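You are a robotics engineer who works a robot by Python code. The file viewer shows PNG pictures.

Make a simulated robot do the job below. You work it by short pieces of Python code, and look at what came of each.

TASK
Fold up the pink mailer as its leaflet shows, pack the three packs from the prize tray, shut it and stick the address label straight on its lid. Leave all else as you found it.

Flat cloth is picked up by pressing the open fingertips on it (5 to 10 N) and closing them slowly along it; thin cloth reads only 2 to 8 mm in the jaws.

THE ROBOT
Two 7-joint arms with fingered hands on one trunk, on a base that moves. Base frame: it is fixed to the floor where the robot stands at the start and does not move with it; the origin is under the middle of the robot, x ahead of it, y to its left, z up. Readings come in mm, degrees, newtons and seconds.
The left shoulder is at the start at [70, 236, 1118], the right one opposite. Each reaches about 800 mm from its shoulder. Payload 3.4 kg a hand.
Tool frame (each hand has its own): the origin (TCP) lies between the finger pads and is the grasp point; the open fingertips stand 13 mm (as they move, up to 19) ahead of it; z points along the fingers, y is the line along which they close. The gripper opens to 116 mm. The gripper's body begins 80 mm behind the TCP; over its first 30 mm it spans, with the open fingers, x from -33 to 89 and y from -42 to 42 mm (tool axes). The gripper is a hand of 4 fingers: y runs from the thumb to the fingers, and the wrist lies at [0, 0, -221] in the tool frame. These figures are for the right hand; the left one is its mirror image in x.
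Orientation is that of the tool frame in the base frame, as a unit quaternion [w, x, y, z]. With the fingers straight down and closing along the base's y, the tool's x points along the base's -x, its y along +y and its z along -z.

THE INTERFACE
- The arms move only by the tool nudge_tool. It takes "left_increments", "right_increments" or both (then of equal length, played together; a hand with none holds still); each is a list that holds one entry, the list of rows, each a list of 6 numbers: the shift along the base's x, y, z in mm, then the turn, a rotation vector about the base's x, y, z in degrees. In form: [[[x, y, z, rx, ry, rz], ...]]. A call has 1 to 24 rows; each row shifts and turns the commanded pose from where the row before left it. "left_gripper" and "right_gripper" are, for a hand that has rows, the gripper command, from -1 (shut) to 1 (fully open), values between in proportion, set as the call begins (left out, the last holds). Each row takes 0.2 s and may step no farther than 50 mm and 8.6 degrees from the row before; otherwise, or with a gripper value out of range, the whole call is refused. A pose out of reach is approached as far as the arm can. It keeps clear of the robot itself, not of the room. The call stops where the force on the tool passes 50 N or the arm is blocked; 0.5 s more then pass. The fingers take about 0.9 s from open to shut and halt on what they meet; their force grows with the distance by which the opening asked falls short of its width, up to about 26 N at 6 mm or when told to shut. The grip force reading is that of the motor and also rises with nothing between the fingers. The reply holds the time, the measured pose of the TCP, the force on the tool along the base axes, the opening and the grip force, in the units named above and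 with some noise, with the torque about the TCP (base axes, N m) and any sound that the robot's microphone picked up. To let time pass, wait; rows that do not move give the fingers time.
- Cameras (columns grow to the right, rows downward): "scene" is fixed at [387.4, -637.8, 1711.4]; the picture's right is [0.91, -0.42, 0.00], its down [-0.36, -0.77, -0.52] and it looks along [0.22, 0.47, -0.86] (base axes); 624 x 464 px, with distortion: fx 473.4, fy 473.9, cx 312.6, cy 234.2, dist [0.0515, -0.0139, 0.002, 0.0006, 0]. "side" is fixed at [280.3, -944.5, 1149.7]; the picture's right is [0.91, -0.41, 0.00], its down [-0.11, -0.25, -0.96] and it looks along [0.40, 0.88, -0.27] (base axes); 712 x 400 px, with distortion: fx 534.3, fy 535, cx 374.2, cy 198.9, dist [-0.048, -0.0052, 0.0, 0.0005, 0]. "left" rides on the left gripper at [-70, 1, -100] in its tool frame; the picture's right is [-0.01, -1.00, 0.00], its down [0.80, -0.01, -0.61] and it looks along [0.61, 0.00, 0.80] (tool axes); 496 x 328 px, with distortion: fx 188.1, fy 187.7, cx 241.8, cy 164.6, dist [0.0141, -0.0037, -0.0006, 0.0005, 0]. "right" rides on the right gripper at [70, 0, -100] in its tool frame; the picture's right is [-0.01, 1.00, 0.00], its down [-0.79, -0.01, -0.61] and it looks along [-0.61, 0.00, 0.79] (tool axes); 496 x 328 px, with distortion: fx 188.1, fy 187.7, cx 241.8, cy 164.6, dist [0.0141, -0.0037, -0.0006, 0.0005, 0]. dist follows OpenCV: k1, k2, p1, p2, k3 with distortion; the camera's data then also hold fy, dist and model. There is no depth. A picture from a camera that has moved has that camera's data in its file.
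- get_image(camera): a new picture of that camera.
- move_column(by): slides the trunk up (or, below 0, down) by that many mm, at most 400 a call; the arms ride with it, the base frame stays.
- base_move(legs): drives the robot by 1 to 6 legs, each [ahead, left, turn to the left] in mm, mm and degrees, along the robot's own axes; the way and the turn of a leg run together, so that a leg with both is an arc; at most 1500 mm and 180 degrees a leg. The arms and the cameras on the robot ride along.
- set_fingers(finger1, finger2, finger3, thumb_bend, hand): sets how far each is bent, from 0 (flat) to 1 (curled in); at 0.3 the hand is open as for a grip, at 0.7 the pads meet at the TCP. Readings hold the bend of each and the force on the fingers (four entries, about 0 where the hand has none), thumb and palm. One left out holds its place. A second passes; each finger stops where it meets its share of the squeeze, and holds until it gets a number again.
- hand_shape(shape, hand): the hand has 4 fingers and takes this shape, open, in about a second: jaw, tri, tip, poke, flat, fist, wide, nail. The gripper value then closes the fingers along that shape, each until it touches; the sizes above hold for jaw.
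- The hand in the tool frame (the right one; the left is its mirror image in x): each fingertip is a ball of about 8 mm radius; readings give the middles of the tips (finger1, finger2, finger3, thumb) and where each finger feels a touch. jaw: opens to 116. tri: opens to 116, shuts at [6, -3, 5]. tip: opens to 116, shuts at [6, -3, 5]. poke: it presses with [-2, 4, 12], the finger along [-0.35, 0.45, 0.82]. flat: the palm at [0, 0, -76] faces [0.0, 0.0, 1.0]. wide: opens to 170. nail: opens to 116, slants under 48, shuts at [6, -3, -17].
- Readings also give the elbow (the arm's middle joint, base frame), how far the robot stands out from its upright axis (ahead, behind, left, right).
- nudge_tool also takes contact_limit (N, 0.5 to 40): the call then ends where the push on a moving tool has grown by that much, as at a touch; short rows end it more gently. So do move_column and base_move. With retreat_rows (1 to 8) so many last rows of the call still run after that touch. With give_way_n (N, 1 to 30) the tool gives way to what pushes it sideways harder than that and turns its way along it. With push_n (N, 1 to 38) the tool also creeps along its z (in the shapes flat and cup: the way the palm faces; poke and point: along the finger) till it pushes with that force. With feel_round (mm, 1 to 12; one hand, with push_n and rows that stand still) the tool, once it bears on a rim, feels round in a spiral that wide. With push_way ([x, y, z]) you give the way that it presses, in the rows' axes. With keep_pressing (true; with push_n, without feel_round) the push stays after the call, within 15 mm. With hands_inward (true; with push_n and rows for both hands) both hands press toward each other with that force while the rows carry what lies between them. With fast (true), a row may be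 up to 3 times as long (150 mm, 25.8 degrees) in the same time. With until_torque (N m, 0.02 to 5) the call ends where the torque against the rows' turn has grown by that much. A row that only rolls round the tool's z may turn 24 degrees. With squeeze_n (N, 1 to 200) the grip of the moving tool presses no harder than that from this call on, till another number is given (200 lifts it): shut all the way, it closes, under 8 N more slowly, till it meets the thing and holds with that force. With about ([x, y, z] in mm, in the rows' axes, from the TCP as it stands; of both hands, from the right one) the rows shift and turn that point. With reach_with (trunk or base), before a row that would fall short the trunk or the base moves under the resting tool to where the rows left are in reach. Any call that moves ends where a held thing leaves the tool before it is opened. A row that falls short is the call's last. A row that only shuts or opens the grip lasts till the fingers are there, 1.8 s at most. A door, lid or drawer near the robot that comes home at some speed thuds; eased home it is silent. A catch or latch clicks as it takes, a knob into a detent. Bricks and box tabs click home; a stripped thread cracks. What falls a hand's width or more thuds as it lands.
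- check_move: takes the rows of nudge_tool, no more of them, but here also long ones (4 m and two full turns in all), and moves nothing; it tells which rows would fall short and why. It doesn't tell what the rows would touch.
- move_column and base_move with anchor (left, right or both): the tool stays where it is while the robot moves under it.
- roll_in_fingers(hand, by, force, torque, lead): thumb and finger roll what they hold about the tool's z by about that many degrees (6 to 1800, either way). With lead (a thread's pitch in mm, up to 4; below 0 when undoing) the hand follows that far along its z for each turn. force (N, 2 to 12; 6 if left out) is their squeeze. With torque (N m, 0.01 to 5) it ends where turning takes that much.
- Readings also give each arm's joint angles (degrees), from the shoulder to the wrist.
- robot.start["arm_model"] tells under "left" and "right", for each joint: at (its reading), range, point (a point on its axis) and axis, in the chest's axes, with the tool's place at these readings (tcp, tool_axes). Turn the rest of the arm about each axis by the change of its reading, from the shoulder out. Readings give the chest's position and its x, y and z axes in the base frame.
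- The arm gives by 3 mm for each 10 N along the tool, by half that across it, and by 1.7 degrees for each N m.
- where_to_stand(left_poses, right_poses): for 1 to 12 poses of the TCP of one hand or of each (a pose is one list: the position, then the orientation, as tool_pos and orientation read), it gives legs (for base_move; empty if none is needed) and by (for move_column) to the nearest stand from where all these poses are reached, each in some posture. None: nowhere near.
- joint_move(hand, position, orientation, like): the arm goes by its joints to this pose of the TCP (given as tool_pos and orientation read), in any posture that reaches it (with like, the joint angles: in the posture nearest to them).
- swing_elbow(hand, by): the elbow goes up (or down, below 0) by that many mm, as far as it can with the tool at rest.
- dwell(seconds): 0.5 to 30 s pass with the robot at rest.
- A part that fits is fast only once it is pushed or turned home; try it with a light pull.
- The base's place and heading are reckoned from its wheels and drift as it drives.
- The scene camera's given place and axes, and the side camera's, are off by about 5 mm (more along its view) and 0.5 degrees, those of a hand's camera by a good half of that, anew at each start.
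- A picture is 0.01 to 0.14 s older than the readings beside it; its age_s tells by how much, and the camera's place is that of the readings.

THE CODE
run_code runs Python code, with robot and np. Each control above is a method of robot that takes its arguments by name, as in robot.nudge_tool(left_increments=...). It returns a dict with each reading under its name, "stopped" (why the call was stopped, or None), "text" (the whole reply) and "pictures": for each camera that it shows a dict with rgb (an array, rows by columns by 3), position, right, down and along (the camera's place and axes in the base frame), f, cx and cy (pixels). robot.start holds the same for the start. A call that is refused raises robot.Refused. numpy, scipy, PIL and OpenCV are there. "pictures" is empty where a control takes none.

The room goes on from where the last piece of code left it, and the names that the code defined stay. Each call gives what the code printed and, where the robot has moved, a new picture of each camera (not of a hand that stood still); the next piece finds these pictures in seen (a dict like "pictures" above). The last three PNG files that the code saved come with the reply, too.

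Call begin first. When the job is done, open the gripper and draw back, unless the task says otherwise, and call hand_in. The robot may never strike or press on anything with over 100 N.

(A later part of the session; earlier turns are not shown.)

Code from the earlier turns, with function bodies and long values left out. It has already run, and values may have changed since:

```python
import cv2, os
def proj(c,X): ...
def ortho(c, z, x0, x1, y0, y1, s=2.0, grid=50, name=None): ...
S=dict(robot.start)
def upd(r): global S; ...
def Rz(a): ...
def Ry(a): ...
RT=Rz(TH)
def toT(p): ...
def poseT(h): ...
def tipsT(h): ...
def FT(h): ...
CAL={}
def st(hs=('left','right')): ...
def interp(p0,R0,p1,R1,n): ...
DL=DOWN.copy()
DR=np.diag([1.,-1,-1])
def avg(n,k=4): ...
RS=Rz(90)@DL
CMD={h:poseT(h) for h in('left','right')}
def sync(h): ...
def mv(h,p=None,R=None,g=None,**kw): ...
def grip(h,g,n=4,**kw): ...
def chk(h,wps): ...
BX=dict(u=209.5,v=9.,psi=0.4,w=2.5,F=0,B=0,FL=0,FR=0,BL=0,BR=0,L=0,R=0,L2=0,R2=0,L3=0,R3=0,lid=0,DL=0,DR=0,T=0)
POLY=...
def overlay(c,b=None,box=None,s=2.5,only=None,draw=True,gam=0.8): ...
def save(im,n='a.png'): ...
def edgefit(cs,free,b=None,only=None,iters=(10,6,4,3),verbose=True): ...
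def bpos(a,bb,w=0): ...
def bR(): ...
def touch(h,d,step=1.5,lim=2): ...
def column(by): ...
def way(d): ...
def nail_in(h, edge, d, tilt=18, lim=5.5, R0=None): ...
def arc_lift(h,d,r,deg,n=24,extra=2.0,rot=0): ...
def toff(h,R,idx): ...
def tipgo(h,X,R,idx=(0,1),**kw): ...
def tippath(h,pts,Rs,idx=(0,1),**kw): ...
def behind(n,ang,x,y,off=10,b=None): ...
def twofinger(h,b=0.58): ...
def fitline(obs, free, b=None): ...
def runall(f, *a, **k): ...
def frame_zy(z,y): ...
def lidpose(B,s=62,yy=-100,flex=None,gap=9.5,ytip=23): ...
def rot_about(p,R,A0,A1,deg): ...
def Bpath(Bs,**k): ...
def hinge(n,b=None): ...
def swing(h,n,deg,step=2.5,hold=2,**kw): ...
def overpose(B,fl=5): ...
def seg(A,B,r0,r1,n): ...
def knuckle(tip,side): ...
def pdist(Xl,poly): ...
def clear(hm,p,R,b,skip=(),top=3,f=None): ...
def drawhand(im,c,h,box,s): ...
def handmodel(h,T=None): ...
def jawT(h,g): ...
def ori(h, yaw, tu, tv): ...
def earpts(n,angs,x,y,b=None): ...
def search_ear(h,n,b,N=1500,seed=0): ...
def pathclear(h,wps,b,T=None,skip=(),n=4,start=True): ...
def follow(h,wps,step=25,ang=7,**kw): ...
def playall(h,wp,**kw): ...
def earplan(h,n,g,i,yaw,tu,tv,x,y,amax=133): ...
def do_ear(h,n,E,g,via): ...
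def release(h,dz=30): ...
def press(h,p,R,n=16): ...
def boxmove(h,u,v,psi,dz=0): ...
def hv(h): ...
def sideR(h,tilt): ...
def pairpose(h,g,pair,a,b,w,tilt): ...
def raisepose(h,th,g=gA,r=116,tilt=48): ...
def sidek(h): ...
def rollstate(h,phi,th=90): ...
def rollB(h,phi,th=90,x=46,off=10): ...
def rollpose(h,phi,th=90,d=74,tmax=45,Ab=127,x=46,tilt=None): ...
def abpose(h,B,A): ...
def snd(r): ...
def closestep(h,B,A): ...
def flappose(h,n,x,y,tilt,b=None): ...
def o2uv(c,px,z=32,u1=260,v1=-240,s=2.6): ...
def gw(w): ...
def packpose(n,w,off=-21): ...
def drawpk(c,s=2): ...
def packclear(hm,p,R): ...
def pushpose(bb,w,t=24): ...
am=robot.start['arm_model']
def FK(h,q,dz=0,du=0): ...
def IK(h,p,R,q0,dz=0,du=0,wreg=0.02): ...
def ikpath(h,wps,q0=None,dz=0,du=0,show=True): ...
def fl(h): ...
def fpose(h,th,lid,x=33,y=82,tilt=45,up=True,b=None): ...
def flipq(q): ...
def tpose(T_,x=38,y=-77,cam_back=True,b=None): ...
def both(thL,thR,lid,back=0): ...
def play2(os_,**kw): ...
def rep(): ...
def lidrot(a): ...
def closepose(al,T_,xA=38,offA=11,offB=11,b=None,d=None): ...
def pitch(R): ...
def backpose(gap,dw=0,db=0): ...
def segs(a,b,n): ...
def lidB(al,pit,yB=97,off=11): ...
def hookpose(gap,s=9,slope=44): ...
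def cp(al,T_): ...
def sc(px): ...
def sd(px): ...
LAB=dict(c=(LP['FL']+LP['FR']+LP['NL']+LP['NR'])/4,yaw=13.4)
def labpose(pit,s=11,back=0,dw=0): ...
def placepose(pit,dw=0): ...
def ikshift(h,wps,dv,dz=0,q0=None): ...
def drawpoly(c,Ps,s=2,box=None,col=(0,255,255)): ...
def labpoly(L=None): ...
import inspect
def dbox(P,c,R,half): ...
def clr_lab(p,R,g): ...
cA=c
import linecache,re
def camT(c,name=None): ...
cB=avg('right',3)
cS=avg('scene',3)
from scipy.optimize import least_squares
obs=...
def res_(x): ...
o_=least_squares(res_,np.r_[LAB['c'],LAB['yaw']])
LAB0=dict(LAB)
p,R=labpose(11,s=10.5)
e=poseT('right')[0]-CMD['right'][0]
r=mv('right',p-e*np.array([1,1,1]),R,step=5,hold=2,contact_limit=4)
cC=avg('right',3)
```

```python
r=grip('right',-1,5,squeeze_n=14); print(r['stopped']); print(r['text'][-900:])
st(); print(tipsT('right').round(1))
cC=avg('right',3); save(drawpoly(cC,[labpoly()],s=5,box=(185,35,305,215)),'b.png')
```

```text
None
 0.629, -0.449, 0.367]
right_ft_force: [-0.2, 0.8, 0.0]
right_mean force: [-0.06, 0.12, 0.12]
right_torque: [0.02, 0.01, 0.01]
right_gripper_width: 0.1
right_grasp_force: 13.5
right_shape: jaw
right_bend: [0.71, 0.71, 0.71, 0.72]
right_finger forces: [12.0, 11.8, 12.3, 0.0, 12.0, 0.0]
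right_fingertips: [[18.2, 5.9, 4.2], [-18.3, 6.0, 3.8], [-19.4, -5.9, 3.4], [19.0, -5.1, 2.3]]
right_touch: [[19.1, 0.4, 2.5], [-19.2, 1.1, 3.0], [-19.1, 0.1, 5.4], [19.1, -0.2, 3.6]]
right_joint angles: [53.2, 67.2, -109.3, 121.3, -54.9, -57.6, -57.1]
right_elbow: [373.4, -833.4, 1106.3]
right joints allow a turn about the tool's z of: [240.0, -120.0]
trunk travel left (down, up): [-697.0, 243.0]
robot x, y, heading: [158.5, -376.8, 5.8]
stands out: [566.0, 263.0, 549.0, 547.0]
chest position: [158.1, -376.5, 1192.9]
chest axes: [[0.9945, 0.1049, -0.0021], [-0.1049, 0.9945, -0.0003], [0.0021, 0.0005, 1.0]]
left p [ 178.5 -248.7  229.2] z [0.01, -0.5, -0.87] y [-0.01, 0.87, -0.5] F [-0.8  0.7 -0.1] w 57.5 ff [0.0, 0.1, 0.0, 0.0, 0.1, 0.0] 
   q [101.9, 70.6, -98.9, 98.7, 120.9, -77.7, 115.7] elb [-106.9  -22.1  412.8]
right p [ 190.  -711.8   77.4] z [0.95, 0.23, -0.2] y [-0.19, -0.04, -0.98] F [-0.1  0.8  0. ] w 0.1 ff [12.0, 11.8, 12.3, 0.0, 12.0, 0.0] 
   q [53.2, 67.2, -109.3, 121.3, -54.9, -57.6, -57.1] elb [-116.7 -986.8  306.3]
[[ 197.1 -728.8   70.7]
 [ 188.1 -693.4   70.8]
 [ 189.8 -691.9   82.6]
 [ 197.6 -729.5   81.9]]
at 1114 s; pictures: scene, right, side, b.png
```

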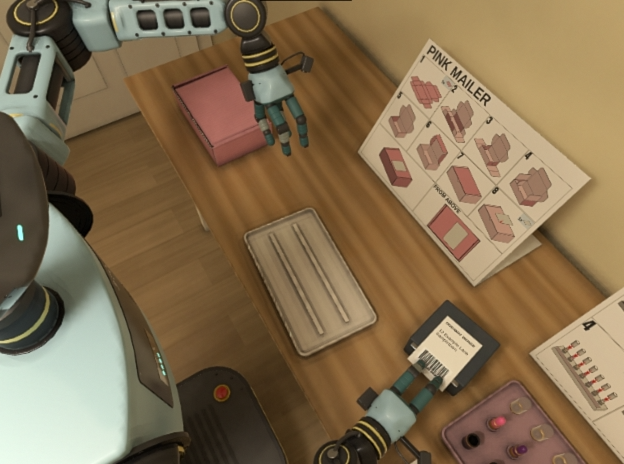

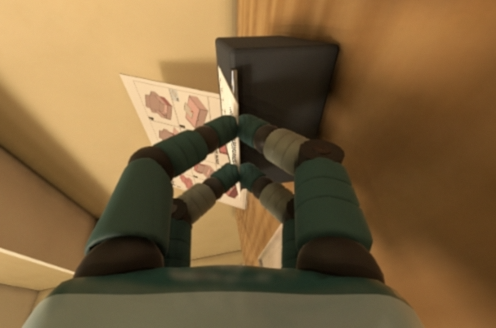

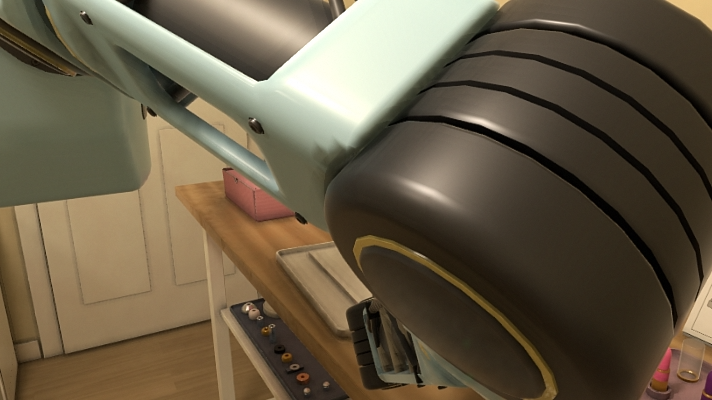

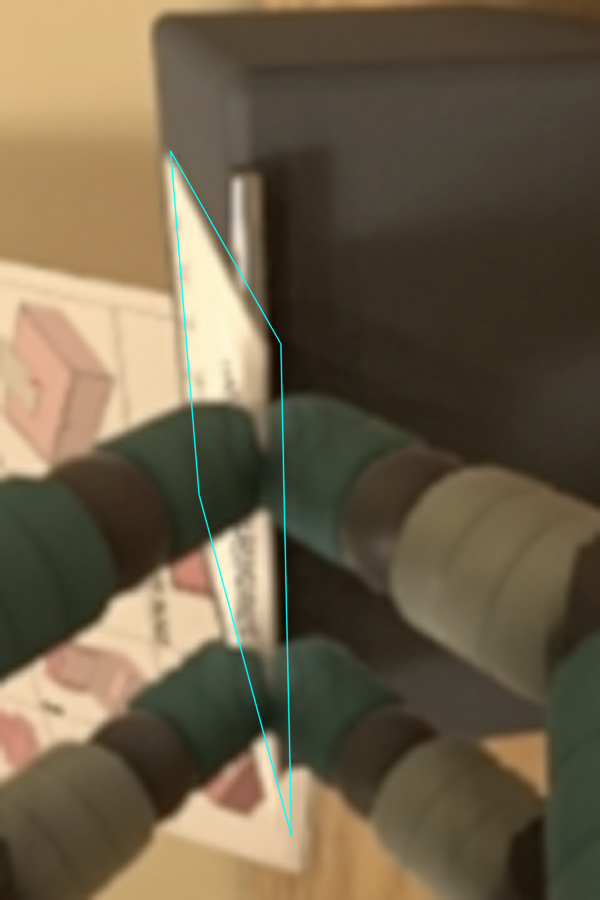

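```python
Rl=Rz(LAB['yaw'])
for k in range(3):
    p,R=CMD['right']
    r=mv('right',p+Rl@np.array([-4,0,1.5]),R,step=3,hold=2,contact_limit=6); print(r['stopped'],np.round(FT('right'),1) if not isinstance(FT('right'),tuple) else FT('right'),S['right_finger forces'],snd(r))
    if r['stopped']: break
st()
cC=avg('right',3); save(drawpoly(cC,[labpoly()],s=5,box=(185,35,305,215)),'b.png')
cS=avg('scene',3); save(drawpoly(cS,[labpoly(LAB0)],s=7,box=(385,295,505,425)),'c.png')
```

```text
None [ 0.5 -1.5 -0.5] [12.1, 11.9, 12.3, 0.0, 12.0, 0.0] []
None [-0.5 -0.2  0. ] [12.1, 12.0, 12.2, 0.1, 12.0, 0.0] []
None [0.  0.1 0. ] [11.9, 12.1, 12.3, 0.0, 12.0, 0.1] []
left p [ 178.5 -248.8  229.2] z [0.01, -0.5, -0.87] y [-0.01, 0.87, -0.5] F [-0.2  0.1  0.5] w 57.5 ff [0.0, 0.0, 0.0, 0.0, 0.0, 0.0] 
   q [101.9, 70.6, -98.9, 98.7, 120.9, -77.7, 115.7] elb [-106.9  -22.1  412.8]
right p [ 179.  -714.8   82.1] z [0.95, 0.23, -0.2] y [-0.19, -0.04, -0.98] F [0.  0.1 0. ] w 0.1 ff [11.9, 12.1, 12.3, 0.0, 12.0, 0.1] 
   q [52.7, 69.3, -109.6, 123.9, -55.7, -58.1, -57.7] elb [-124.6 -991.5  310.2]
at 1117 s; pictures: scene, right, side, b.png, c.png
```

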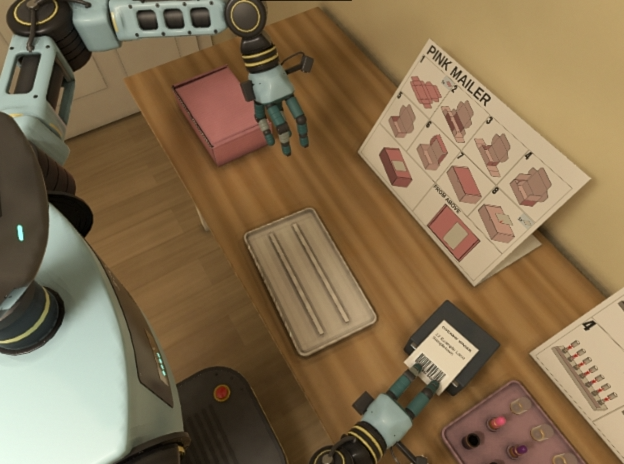

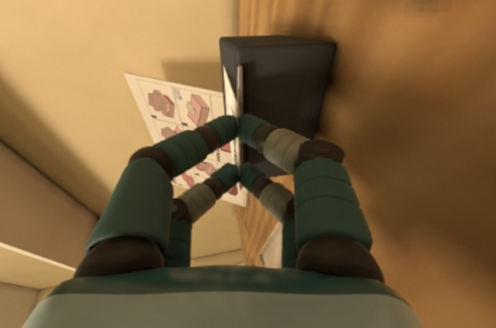

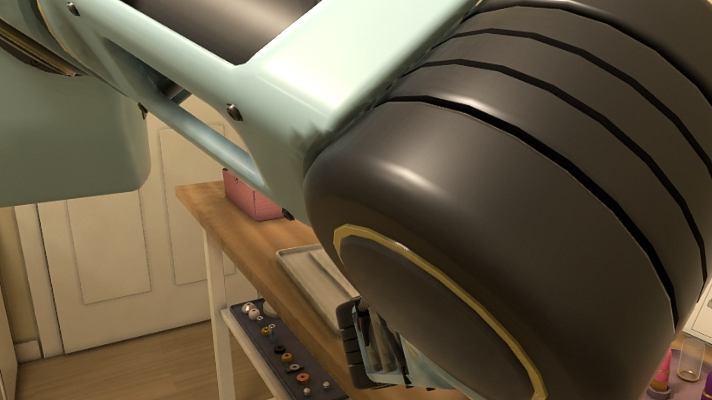

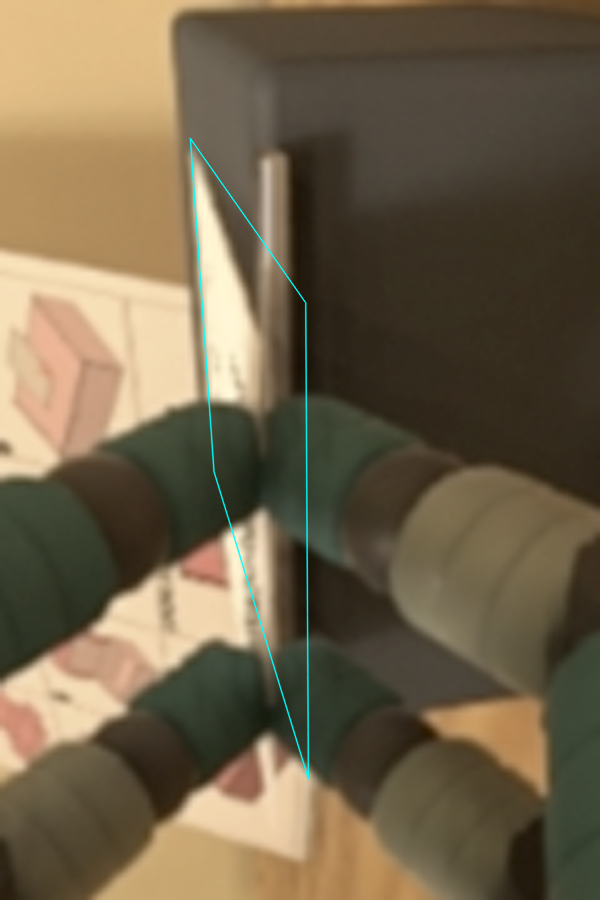

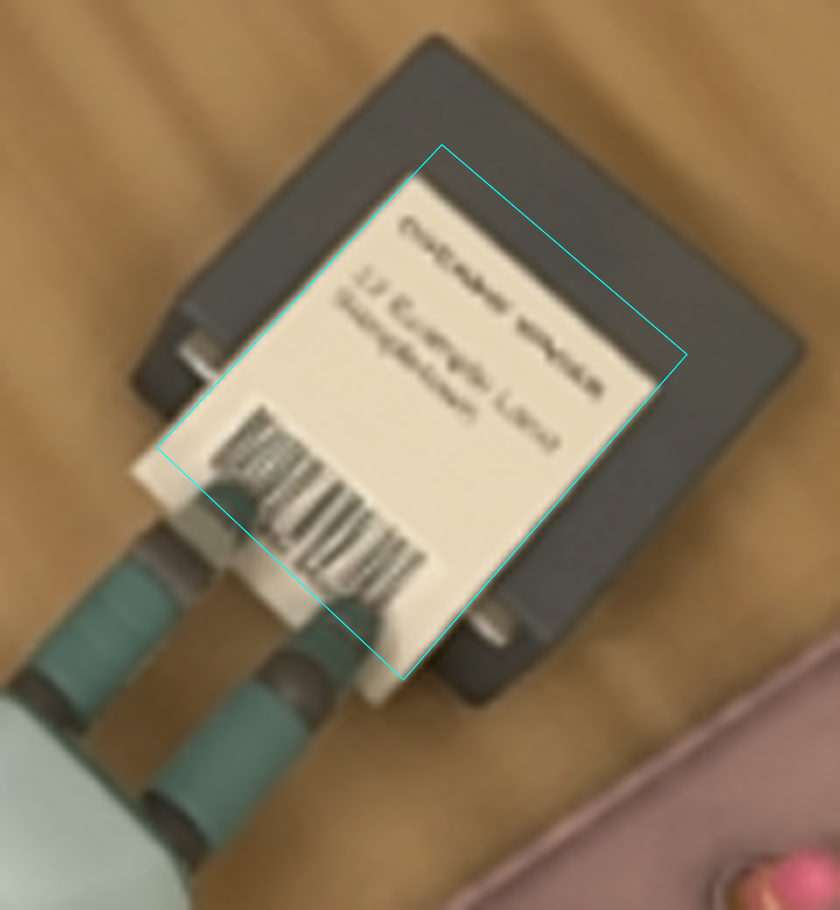

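```python
p,R=CMD['right']
print(chk('right',[(p+np.array([0,0,25]),R),(p+np.array([10,15,60]),R)])[:200])
r=mv('right',p+np.array([0,0,25]),R,step=5,hold=2); print(r['stopped'],FT('right'))
cC=avg('right',3); save(drawpoly(cC,[],s=5,box=(185,35,305,215)),'a.png')
r=mv('right',p+np.array([10,15,60]),R,step=6,hold=3); print(r['stopped'],FT('right'))
st()
cC=avg('right',3); save(drawpoly(cC,[],s=5,box=(185,35,305,215)),'b.png')
cl=avg('left',3); save(drawpoly(cl,[],s=6,box=(330,0,496,130)),'c.png')
```

```text
every row is in reach
right fingertips at the last pose, as now bent (base frame): [[658.0, -536.0, 936.0], [645.0, -500.0, 936.0], [647.0, -499.0, 947.0], [659.0, -535.0, 947.0]]
None [-0.8 -0.5  0. ]
None [ 0.   0.3 -0.7]
left p [ 178.5 -248.8  229.3] z [0.01, -0.5, -0.87] y [-0.01, 0.87, -0.5] F [ 0.3 -0.4 -1.1] w 57.5 ff [0.0, 0.0, 0.1, 0.1, 0.0, 0.1] 
   q [101.9, 70.6, -98.9, 98.7, 120.9, -77.7, 115.7] elb [-106.9  -22.1  412.8]
right p [ 187.3 -699.6  143.1] z [0.95, 0.23, -0.2] y [-0.19, -0.04, -0.98] F [ 0.   0.3 -0.7] w 0.1 ff [11.8, 12.2, 12.3, 0.0, 11.8, 0.0] 
   q [57.8, 73.1, -105.1, 133.7, -43.8, -56.4, -68.2] elb [ -129.  -1001.3   334.3]
at 1121 s; pictures: scene, right, side, a.png, b.png, c.png
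```

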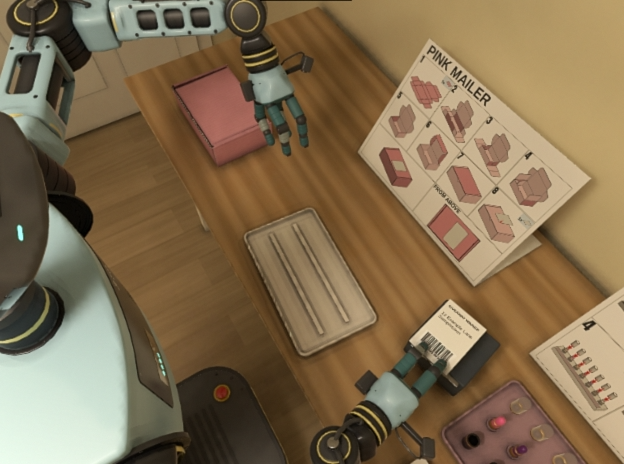

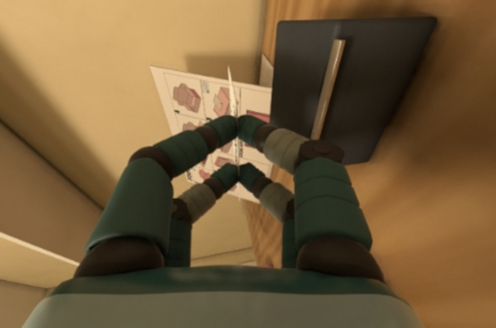

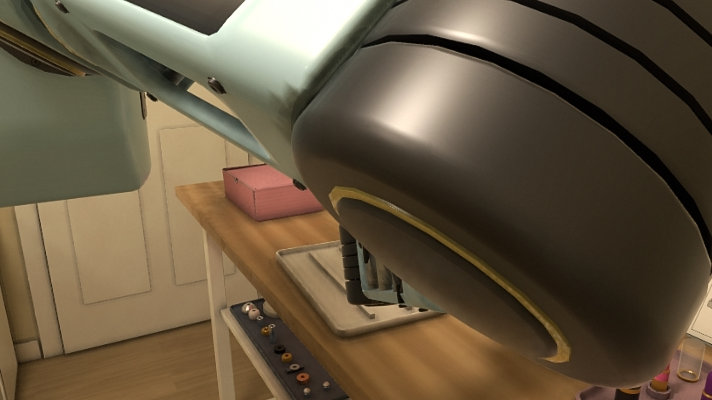

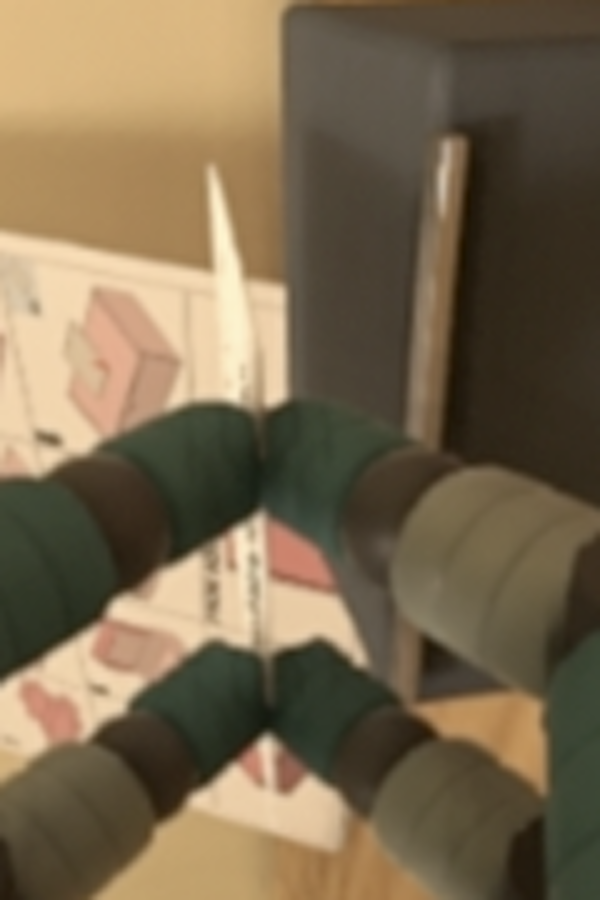

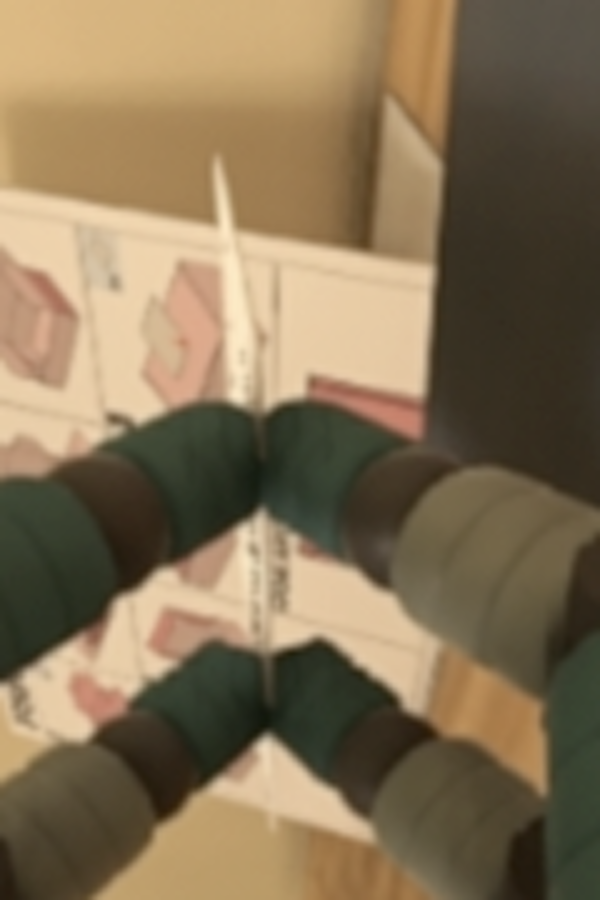

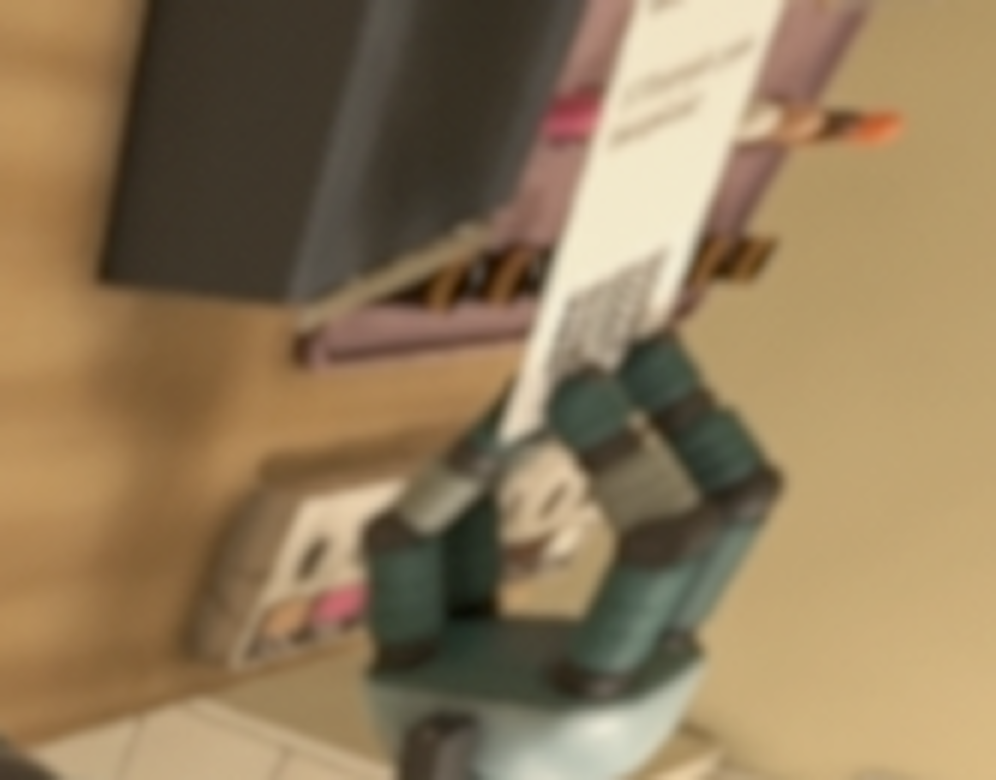

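```python
w=[(np.array([215,-660,175.]),Rz(5)@Ry(25-90)@RS),(np.array([215,-600,185.]),Ry(30-90)@RS)]
print(chk('right',w)[:200]); ikpath('right',w)
for pt in (18,22,26,30,35):
    p,R=placepose(pt); print(pt,p.round(1), clear('right',p,R,BX,jawT('right',-1)) if False else '')
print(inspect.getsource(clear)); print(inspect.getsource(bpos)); print(BX)
```

```text
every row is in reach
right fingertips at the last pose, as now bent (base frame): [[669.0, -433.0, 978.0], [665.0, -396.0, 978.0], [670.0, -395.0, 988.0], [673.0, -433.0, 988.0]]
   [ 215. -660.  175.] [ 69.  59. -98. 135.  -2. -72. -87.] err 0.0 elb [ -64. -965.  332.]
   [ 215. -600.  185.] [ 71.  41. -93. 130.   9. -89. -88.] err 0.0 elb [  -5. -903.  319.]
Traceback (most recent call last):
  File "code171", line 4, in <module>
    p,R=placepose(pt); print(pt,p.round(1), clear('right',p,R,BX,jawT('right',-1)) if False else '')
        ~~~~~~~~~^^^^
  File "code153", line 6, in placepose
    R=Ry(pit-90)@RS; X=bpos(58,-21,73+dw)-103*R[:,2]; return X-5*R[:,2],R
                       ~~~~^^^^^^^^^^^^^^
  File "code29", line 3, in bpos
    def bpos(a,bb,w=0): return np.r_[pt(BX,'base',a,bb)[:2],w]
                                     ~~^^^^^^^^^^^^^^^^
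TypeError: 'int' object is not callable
at 1121 s; pictures: scene, side
```

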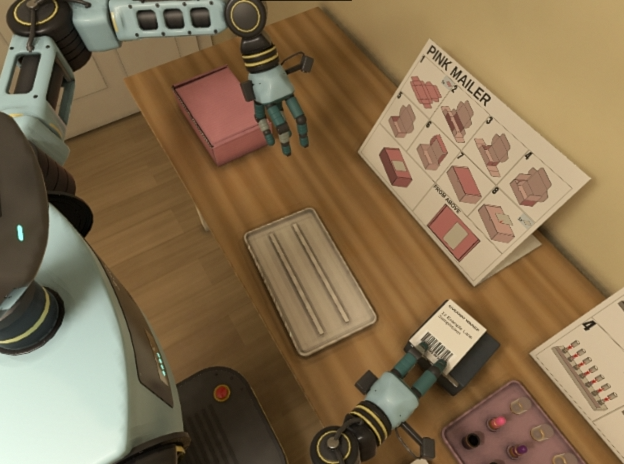

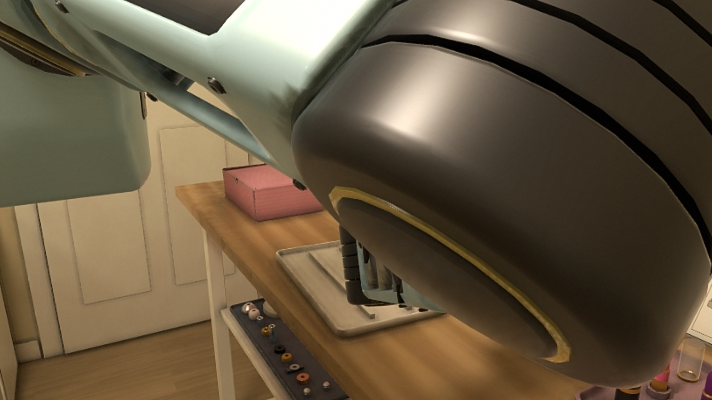

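```python
import ast
def lastdefs():
    D={}
    ks=sorted([k for k in linecache.cache if re.fullmatch(r'code\d+',str(k))],key=lambda k:int(k[4:]))
    for k in ks:
        src=''.join(linecache.cache[k][2])
        try: t=ast.parse(src)
        except Exception: continue
        for nd in t.body:
            if isinstance(nd,ast.FunctionDef): D[nd.name]=(k,ast.get_source_segment(src,nd))
    return D
D_=lastdefs()
bad=[n_ for n_ in D_ if not callable(globals().get(n_))]; print(bad)
for n_ in bad: print(D_[n_])
exec(D_['pt'][1],globals())
for pi_ in (18,22,26,30,35): print(pi_,placepose(pi_)[0].round(1))
print(BX)
```

```text
['pt']
('code26', 'def pt(b,n,x,y,z=0): return (frames(b)[n]@np.array([x,y,z,1.]))[:3]')
18 [114.8  35.8 106.4]
22 [117.4  35.8 113.5]
26 [120.5  35.8 120.3]
30 [124.   35.8 127. ]
35 [129.1  35.8 134.9]
{'u': 159.2, 'v': 55.8, 'psi': 1.0, 'w': 2.5, 'F': 90, 'B': 90, 'FL': 90, 'FR': 90, 'BL': 90, 'BR': 90, 'L': 90, 'R': 90, 'L2': 90, 'R2': 90, 'L3': 90, 'R3': 90, 'lid': 92, 'DL': 90, 'DR': 90, 'T': 88}
at 1121 s; pictures: none, as the robot has not moved
```

```python
print(DL, DR)
for dv in (550,620,700,780):
    sh=np.array([0,-dv,0.]); print('dv',dv)
    ikpath('right',[(np.array([215,-660,175.]),Rz(5)@Ry(25-90)@RS)]+[(placepose(26,dw)[0]+sh,placepose(26)[1]) for dw in (50,-12)]+[(placepose(26,-12)[0]+sh+[-40,0,5],placepose(26)[1])])
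    ikpath('left',[(np.array([228,150,190.])+sh,DL),(np.array([228,35,150.])+sh,DL),(np.array([228,35,86.])+sh,DL),(np.array([130,35,86.])+sh,DL)])
```

```text
[[-1.  0.  0.]
 [ 0.  1.  0.]
 [ 0.  0. -1.]] [[ 1.  0.  0.]
 [ 0. -1.  0.]
 [ 0.  0. -1.]]
dv 550
   [ 215. -660.  175.] [ 69.  59. -98. 135.  -2. -72. -87.] err 0.0 elb [ -64. -965.  332.]
   [ 120. -514.  170.] [  60.   19.  -98.  130.   -6. -112.  -84.] err 0.0 elb [  14. -805.  258.]
   [ 120. -514.  108.] [  56.   19. -105.  122.  -13. -106.  -79.] err 0.0 elb [   1. -807.  239.]
   [  80. -514.  113.] [  49.   18. -104.  127.  -20. -112.  -83.] err 0.0 elb [ -19. -802.  212.]
   [ 228. -400.  190.] [ 105.   27. -107.   84.  104.  -81.  144.] err 0.0 elb [  27. -174.  450.]
   [ 228. -515.  150.] [  98.    5. -107.   68.  104.  -79.  149.] err 0.0 elb [  51. -273.  424.]
   [ 228. -515.   86.] [  92.    4. -110.   65.  101.  -73.  149.] err 0.0 elb [  52. -281.  392.]
   [ 130. -515.   86.] [ 100.   11. -116.   94.   99.  -66.  169.] err 0.0 elb [  49. -247.  427.]
dv 620
   [ 215. -660.  175.] [ 69.  59. -98. 135.  -2. -72. -87.] err 0.0 elb [ -64. -965.  332.]
   [ 120. -584.  170.] [  61.   36. -100.  141.   -9. -106.  -84.] err 0.2 elb [ -10. -881.  274.]
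   [ 120. -584.  108.] [  57.   35. -107.  133.  -17. -101.  -78.] err 0.0 elb [ -21. -879.  255.]
   [  80. -584.  113.] [  54.   33. -111.  138.  -21. -108.  -78.] err 0.0 elb [ -26. -873.  243.]
   [ 228. -470.  190.] [ 104.   14. -107.   76.  107.  -81.  147.] err 0.0 elb [  43. -231.  451.]
   [ 228. -585.  150.] [  96.  -10. -107.   50.  107.  -81.  147.] err 0.0 elb [  42. -347.  413.]
   [ 228. -585.   86.] [  89.  -12. -111.   46.  104.  -75.  146.] err 0.0 elb [  40. -356.  379.]
   [ 130. -585.   86.] [  98.   -3. -114.   80.  103.  -67.  169.] err 0.0 elb [  49. -313.  418.]
dv 700
   [ 215. -660.  175.] [ 69.  59. -98. 135.  -2. -72. -87.] err 0.0 elb [ -64. -965.  332.]
   [ 120. -664.  170.] [ 37.  50. -83. 141. -24. -93. -94.] err 38.4 elb [ -94. -936.  239.]
   [ 120. -664.  108.] [ 33.  58. -86. 141. -28. -83. -88.] err 0.3 elb [-122. -962.  253.]
   [  80. -664.  113.] [ 14.  54. -78. 141. -43. -85. -93.] err 20.5 elb [-166. -951.  217.]
   [ 228. -550.  190.] [ 102.   -2. -107.   60.  109.  -82.  148.] err 0.0 elb [  46. -308.  444.]
   [ 228. -665.  150.] [ 87. -20. -90.  39.  87. -84. 149.] err 25.3 elb [  26. -392.  380.]
   [ 228. -665.   86.] [ 79. -20. -90.  38.  80. -79. 148.] err 28.6 elb [  21. -392.  345.]
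   [ 130. -665.   86.] [ 78. -17. -92.  58.  80. -85. 165.] err 0.0 elb [  25. -381.  339.]
dv 780
   [ 215. -660.  175.] [ 69.  59. -98. 135.  -2. -72. -87.] err 0.0 elb [ -64. -965.  332.]
   [ 120. -744.  170.] [  8.  74. -56. 141. -31. -64. -85.] err 56.8 elb [ -185. -1002.   298.]
   [ 120. -744.  108.] [ -7.  72. -46. 141. -34. -62. -86.] err 12.9 elb [ -209. -1000.   288.]
   [  80. -744.  113.] [-37.  61. -25. 141. -50. -55. -89.] err 34.1 elb [-282. -980.  263.]
   [ 228. -630.  190.] [ 92. -20. -90.  36.  92. -90. 145.] err 5.5 elb [  26. -392.  404.]
   [ 228. -745.  150.] [ 86. -20. -90.  46.  85. -76. 156.] err 73.9 elb [  25. -392.  377.]
   [ 228. -745.   86.] [ 78. -20. -90.  45.  78. -72. 155.] err 77.1 elb [  20. -392.  340.]
   [ 130. -745.   86.] [ 75. -20. -90.  58.  75. -79. 168.] err 47.7 elb [  18. -392.  331.]
at 1121 s; pictures: none, as the robot has not moved
```

```python
print(am['right']['range'])
for du,dv in ((-50,550),(-60,590),(-90,560)):
    sh=np.array([-du,-dv,0.]); print('du,dv',du,dv)
    ikpath('right',[(np.array([215,-660,175.]),Rz(5)@Ry(25-90)@RS)]+[(placepose(26,dw)[0]+sh,placepose(26)[1]) for dw in (50,-12)]+[(placepose(26,-12)[0]+sh+[-40,0,5],placepose(26)[1])])
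    ikpath('left',[(np.array([228,150,190.])+sh,DL),(np.array([228,35,150.])+sh,DL),(np.array([228,35,86.])+sh,DL),(np.array([130,35,86.])+sh,DL)])
```

```text
[[-66.0, 170.0], [-23.0, 147.0], [-147.0, 147.0], [2.0, 144.0], [-164.0, 164.0], [-115.0, 115.0], [-172.0, 172.0]]
du,dv -50 550
   [ 215. -660.  175.] [ 69.  59. -98. 135.  -2. -72. -87.] err 0.0 elb [ -64. -965.  332.]
   [ 170. -514.  170.] [  64.   21.  -96.  123.   -2. -103.  -85.] err 0.0 elb [  20. -815.  275.]
   [ 170. -514.  108.] [  60.   20. -102.  116.   -8.  -98.  -80.] err 0.0 elb [   9. -813.  253.]
   [ 130. -514.  113.] [  58.   19. -104.  122.  -11. -105.  -79.] err 0.0 elb [   5. -808.  245.]
   [ 278. -400.  190.] [ 102.   18. -108.   66.  106.  -83.  134.] err 0.0 elb [  41. -211.  442.]
   [ 278. -515.  150.] [  95.   -4. -107.   44.  106.  -81.  136.] err 0.0 elb [  49. -318.  408.]
   [ 278. -515.   86.] [  88.   -6. -110.   40.  104.  -76.  134.] err 0.0 elb [  46. -328.  374.]
   [ 180. -515.   86.] [  95.    8. -112.   81.   99.  -70.  159.] err 0.0 elb [  52. -258.  408.]
du,dv -60 590
   [ 215. -660.  175.] [ 69.  59. -98. 135.  -2. -72. -87.] err 0.0 elb [ -64. -965.  332.]
   [ 180. -554.  170.] [ 65.  30. -96. 128.  -2. -99. -85.] err 0.0 elb [   9. -857.  286.]
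   [ 180. -554.  108.] [  60.   29. -102.  121.   -9.  -94.  -80.] err 0.0 elb [  -1. -853.  263.]
   [ 140. -554.  113.] [  59.   29. -104.  127.  -12. -101.  -79.] err 0.0 elb [  -5. -851.  255.]
   [ 288. -440.  190.] [ 101.    9. -107.   56.  108.  -84.  133.] err 0.0 elb [  48. -253.  437.]
   [ 288. -555.  150.] [ 88. -20. -94.  18.  92. -87. 127.] err 3.0 elb [  26. -392.  383.]
   [ 288. -555.   86.] [ 80. -20. -91.  17.  85. -81. 127.] err 7.1 elb [  22. -392.  352.]
   [ 190. -555.   86.] [ 80.   3. -93.  70.  82. -84. 157.] err 0.0 elb [  48. -288.  345.]
du,dv -90 560
   [ 215. -660.  175.] [ 69.  59. -98. 135.  -2. -72. -87.] err 0.0 elb [ -64. -965.  332.]
   [ 210. -524.  170.] [ 67.  24. -94. 119.   1. -96. -86.] err 0.0 elb [  22. -828.  287.]
   [ 210. -524.  108.] [  62.   23. -100.  112.   -6.  -91.  -80.] err 0.0 elb [  12. -823.  264.]
   [ 170. -524.  113.] [  60.   23. -102.  119.   -8.  -98.  -80.] err 0.0 elb [   8. -823.  258.]
   [ 318. -410.  190.] [  99.    7. -108.   43.  108.  -85.  124.] err 0.0 elb [  50. -265.  427.]
   [ 318. -525.  150.] [  90.  -20. -107.   11.  107.  -84.  120.] err 11.9 elb [  27. -390.  383.]
   [ 318. -525.   86.] [  83.  -19. -107.   11.  103.  -78.  120.] err 16.1 elb [  24. -389.  353.]
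   [ 220. -525.   86.] [  92.    3. -110.   66.  100.  -73.  151.] err 0.0 elb [  52. -285.  392.]
at 1121 s; pictures: none, as the robot has not moved
```

```python
r=mv('right',np.array([215,-660,180.]),Rz(3)@Ry(25-90)@RS,step=10,ang=3,hold=1); print(r['stopped'])
r=upd(robot.base_move(legs=[[-40,540,0]])); print(r['stopped'],snd(r),S['robot x, y, heading'])
sync('left'); sync('right'); st()
```

```text
None
None [] [62.3, 158.9, 5.2]
left p [142.5 282.4 229.2] z [-0.0, -0.5, -0.87] y [-0.0, 0.87, -0.5] F [-0.1 -1.1  0.6] w 57.5 ff [0.1, 0.1, 0.0, 0.0, 0.0, 0.1] 
   q [102.3, 70.6, -98.7, 98.7, 121.1, -78.3, 116.0] elb [-143.9  516.5  405.2]
right p [ 172.1 -127.1  180. ] z [0.91, 0.04, -0.42] y [-0.42, -0.01, -0.91] F [0.3 0.8 0.2] w 0.1 ff [11.0, 13.2, 13.1, 0.0, 11.2, 0.0] 
   q [72.5, 57.7, -98.5, 136.8, 0.0, -76.3, -86.3] elb [-103.3 -426.2  331.4]
at 1126 s; pictures: scene, right, left, side
```

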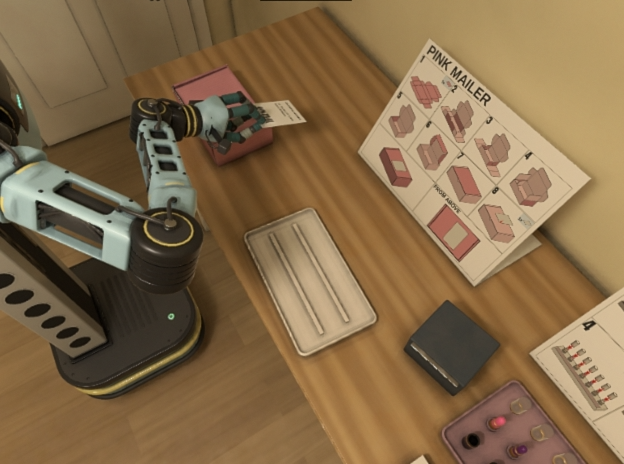

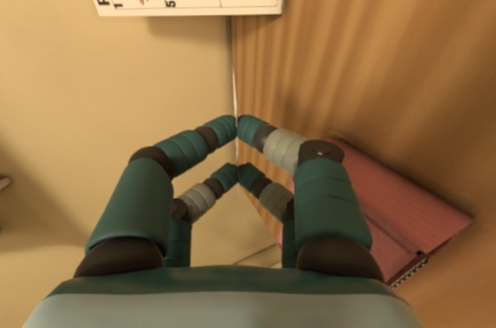

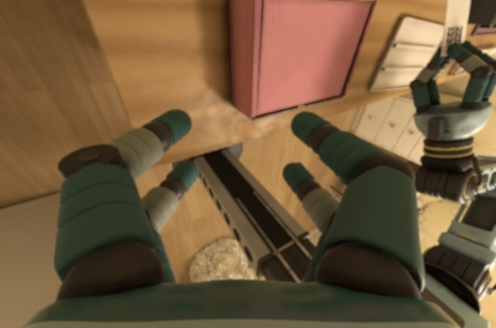

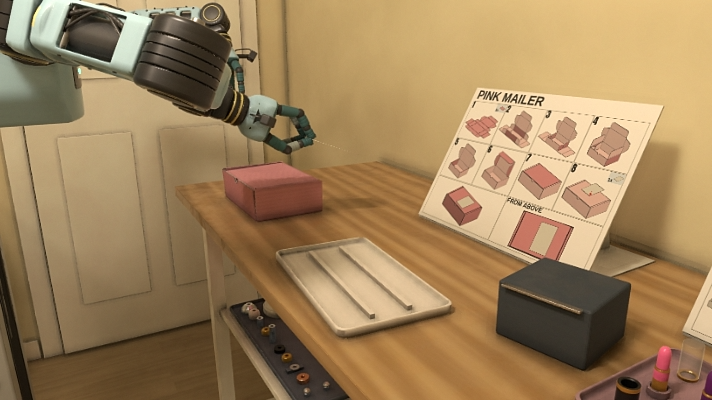

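```python
w=[(np.array([200,170,205.]),sideR('left',15)),(np.array([225,70,190.]),DL)]
print(chk('left',w)[:200]); ikpath('left',w)
grip('left',1,3)
follow('left',w,step=25,ang=6); mv('left',hold=2); st()
cl=avg('left',3)
save(overlay(cl,BX,s=2),'l.png')
save(ortho(cl,70,60,260,-80,190,4),'lo.png') if False else None
```

```text
every row is in reach
left fingertips at the last pose, as now bent (base frame): [[627.0, 291.0, 985.0], [590.0, 288.0, 985.0], [596.0, 214.0, 985.0], [633.0, 218.0, 986.0]]
   [200. 170. 205.] [ 103.   41. -103.   86.  111.  -76.  134.] err 0.0 elb [-37. 420. 432.]
   [225.  70. 190.] [ 102.   10. -106.   63.  107.  -83.  140.] err 0.0 elb [ 11. 285. 438.]
left p [225.8  72.8 191.1] z [0.0, 0.0, -1.0] y [0.01, 1.0, 0.0] F [-0.3  0.   0.6] w 114.9 ff [0.0, 0.1, 0.0, 0.0, 0.0, 0.0] 
   q [102.5, 11.7, -105.4, 64.9, 106.5, -83.8, 140.8] elb [  7.8 291.4 437. ]
right p [ 172.2 -126.   181.2] z [0.9, 0.04, -0.42] y [-0.42, -0.01, -0.91] F [ 0.5 -0.7  0.6] w 0.1 ff [11.2, 13.1, 13.1, 0.1, 11.2, 0.0] 
   q [72.6, 57.7, -98.5, 137.0, 0.0, -76.4, -86.3] elb [-103.3 -426.2  331.4]
at 1132 s; pictures: scene, left, side, l.png
```

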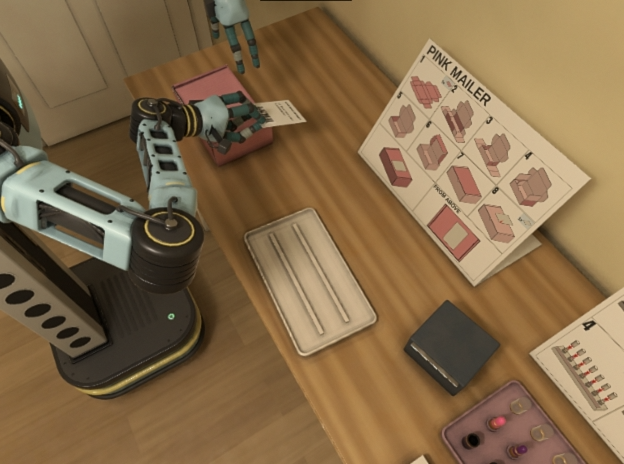

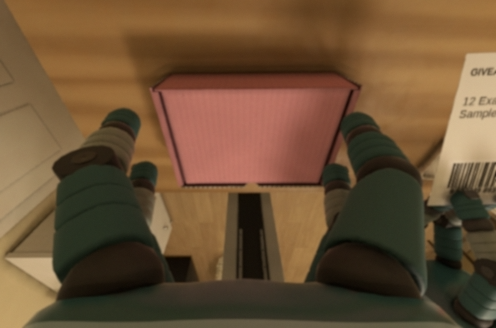

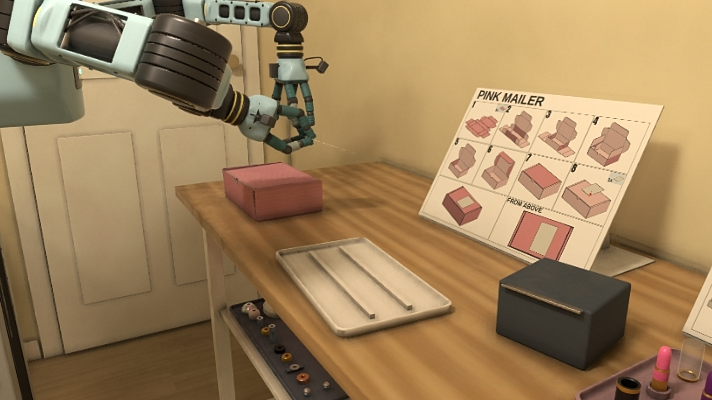

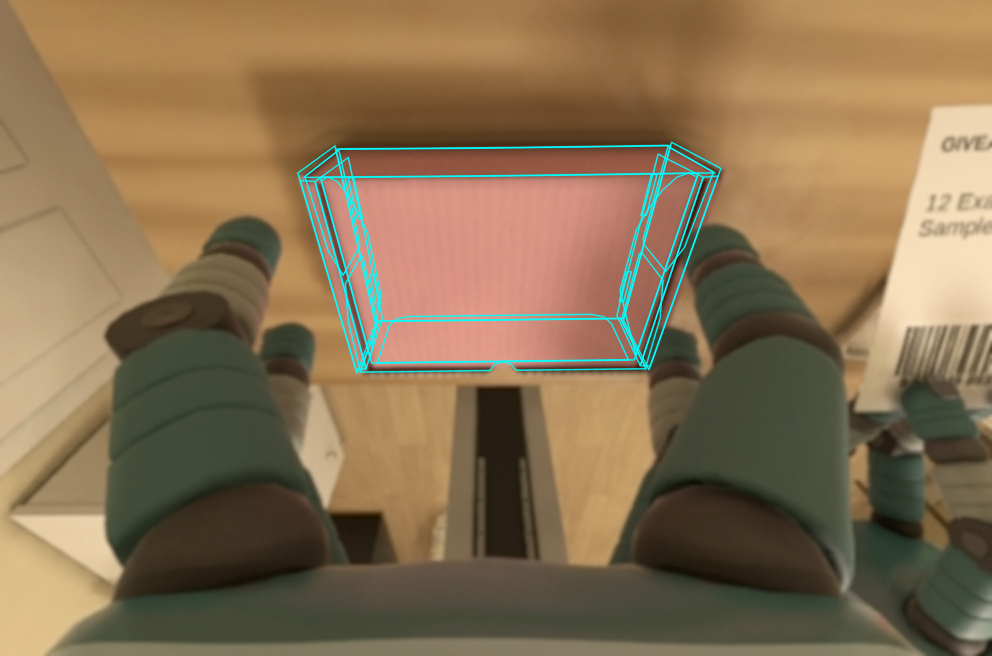

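```python
im=ortho(cl,70.5,60,260,-80,190,4,name='lo.png')
b2=edgefit([cl],['u','v','psi'],only=['R','F','L','B','L2','R2'])
cs=avg('side',8)
im=cs['rgb'][200:270,500:585]; save(cv2.resize(np.asarray(im).astype(np.uint8),None,fx=12,fy=12,interpolation=cv2.INTER_CUBIC),'leaf.png')
print(POLY['lid'])
```

```text
edgefit 131 {'u': 159.7, 'v': 55.8, 'psi': 1.1} med 0.15
[(0, -103.5), (142, -103.5), (142, 103.5), (0, 103.5)]
at 1132 s; pictures: lo.png, leaf.png
```

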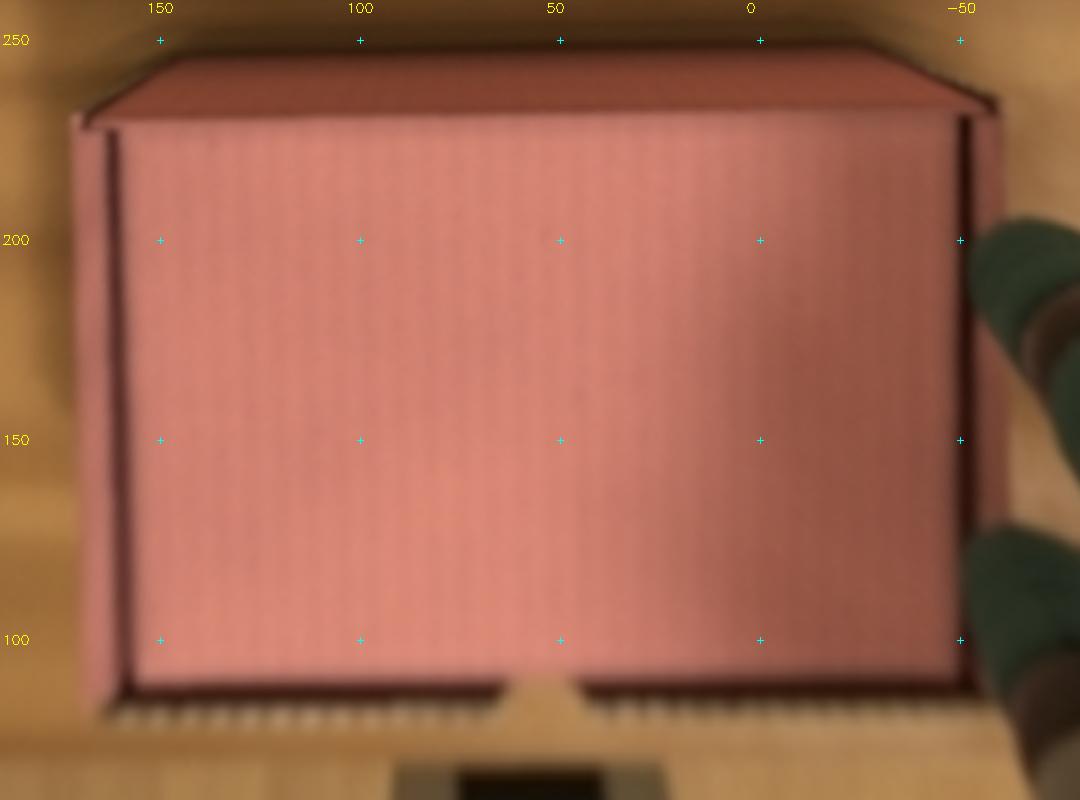

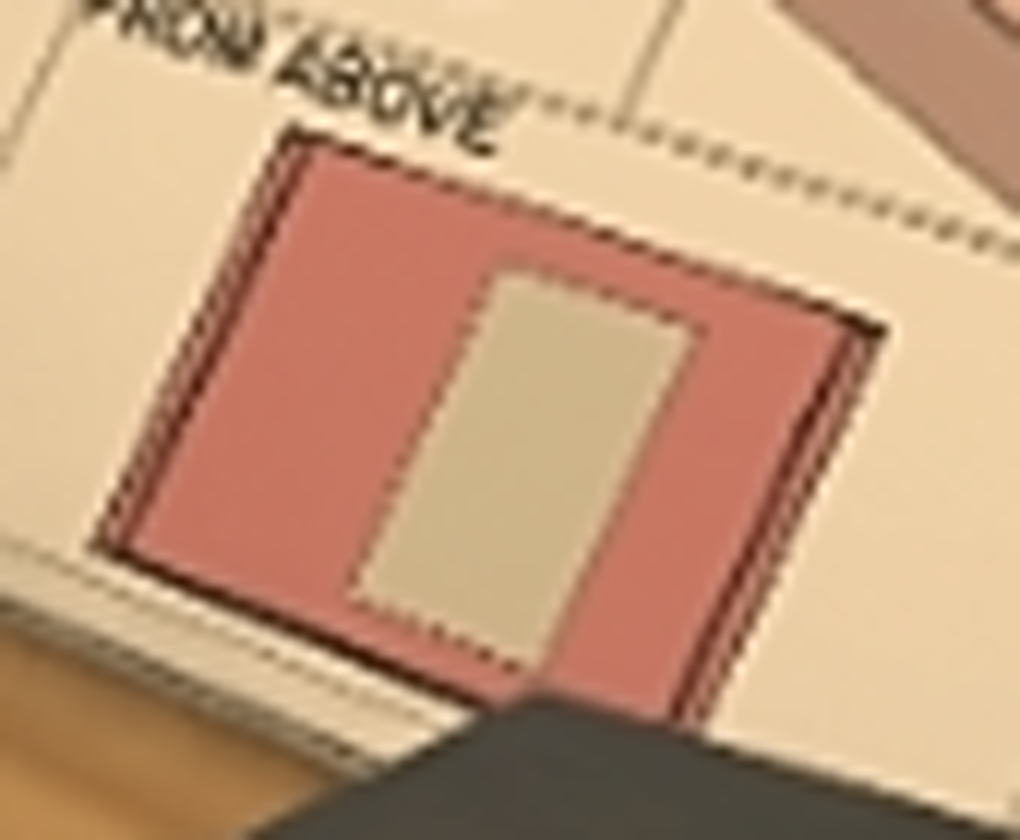

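```python
BX.update(u=159.7,v=55.6,psi=0.9)
def placepose(pit,dw=0):
    R=bR()@Ry(pit-90)@RS; X=bpos(58,-21,72.5+dw)-103*R[:,2]; return X-5*R[:,2],R
print(bR())
p1,R1=placepose(23,35)
w=[(np.array([p1[0]+15,-110,p1[2]+8]),R1),(p1,R1)]
print(chk('right',w)[:200]); ikpath('right',w)
hmL=handmodel('left'); pL,RL_=poseT('left'); PL=pL+hmL[0][:,:3]@RL_.T
hmR=handmodel('right')
p0,R0=CMD['right']
for p,R in w:
    for q,Q in interp(p0,R0,p,R,4):
        PR=q+hmR[0][:,:3]@Q.T
        lp=np.array([[x,0,z] for x in(-38,0,38) for z in (0,50,108)])@Q.T+q
        d=(np.linalg.norm(PL[:,None]-PR[None],axis=2)-hmL[0][:,3:4]-hmR[0][:,3][None]).min()
        dl=(np.linalg.norm(PL[:,None]-lp[None],axis=2)-hmL[0][:,3:4]).min()
        print(q.round(0),round(d),round(dl),lp[:,2].min().round(0),clear(hmR,q,Q,BX,top=1))
    p0,R0=p,R
```

```text
[[ 1. -0.  0.]
 [ 0.  1.  0.]
 [ 0.  0.  1.]]
every row is in reach
right fingertips at the last pose, as now bent (base frame): [[513.0, 188.0, 943.0], [509.0, 226.0, 944.0], [513.0, 226.0, 954.0], [517.0, 188.0, 954.0]]
   [ 134. -110.  158.] [  67.   53. -103.  139.  -11.  -86.  -82.] err 0.0 elb [ -94. -411.  307.]
   [119.  34. 150.] [  62.   18.  -99.  122.   -9. -103.  -84.] err 0.0 elb [ -28. -268.  255.]
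[ 162. -123.  174.] 101 87 129.0 [(84.3, 'prox1', 'R2')]
[ 153. -119.  169.] 101 86 125.0 [(76.8, 'prox1', 'R2')]
[ 143. -114.  163.] 102 86 120.0 [(69.3, 'prox1', 'R2')]
[ 134. -110.  158.] 105 87 115.0 [(62.2, 'prox1', 'R2')]
[130. -74. 156.] 82 64 114.0 [(53.7, 'prox1', 'F')]
[126. -38. 154.] 68 55 112.0 [(52.0, 'prox0', 'F')]
[122.  -2. 152.] 69 59 110.0 [(50.7, 'prox0', 'F')]
[119.  34. 150.] 73 62 108.0 [(49.6, 'prox0', 'F')]
at 1132 s; pictures: scene, side
```

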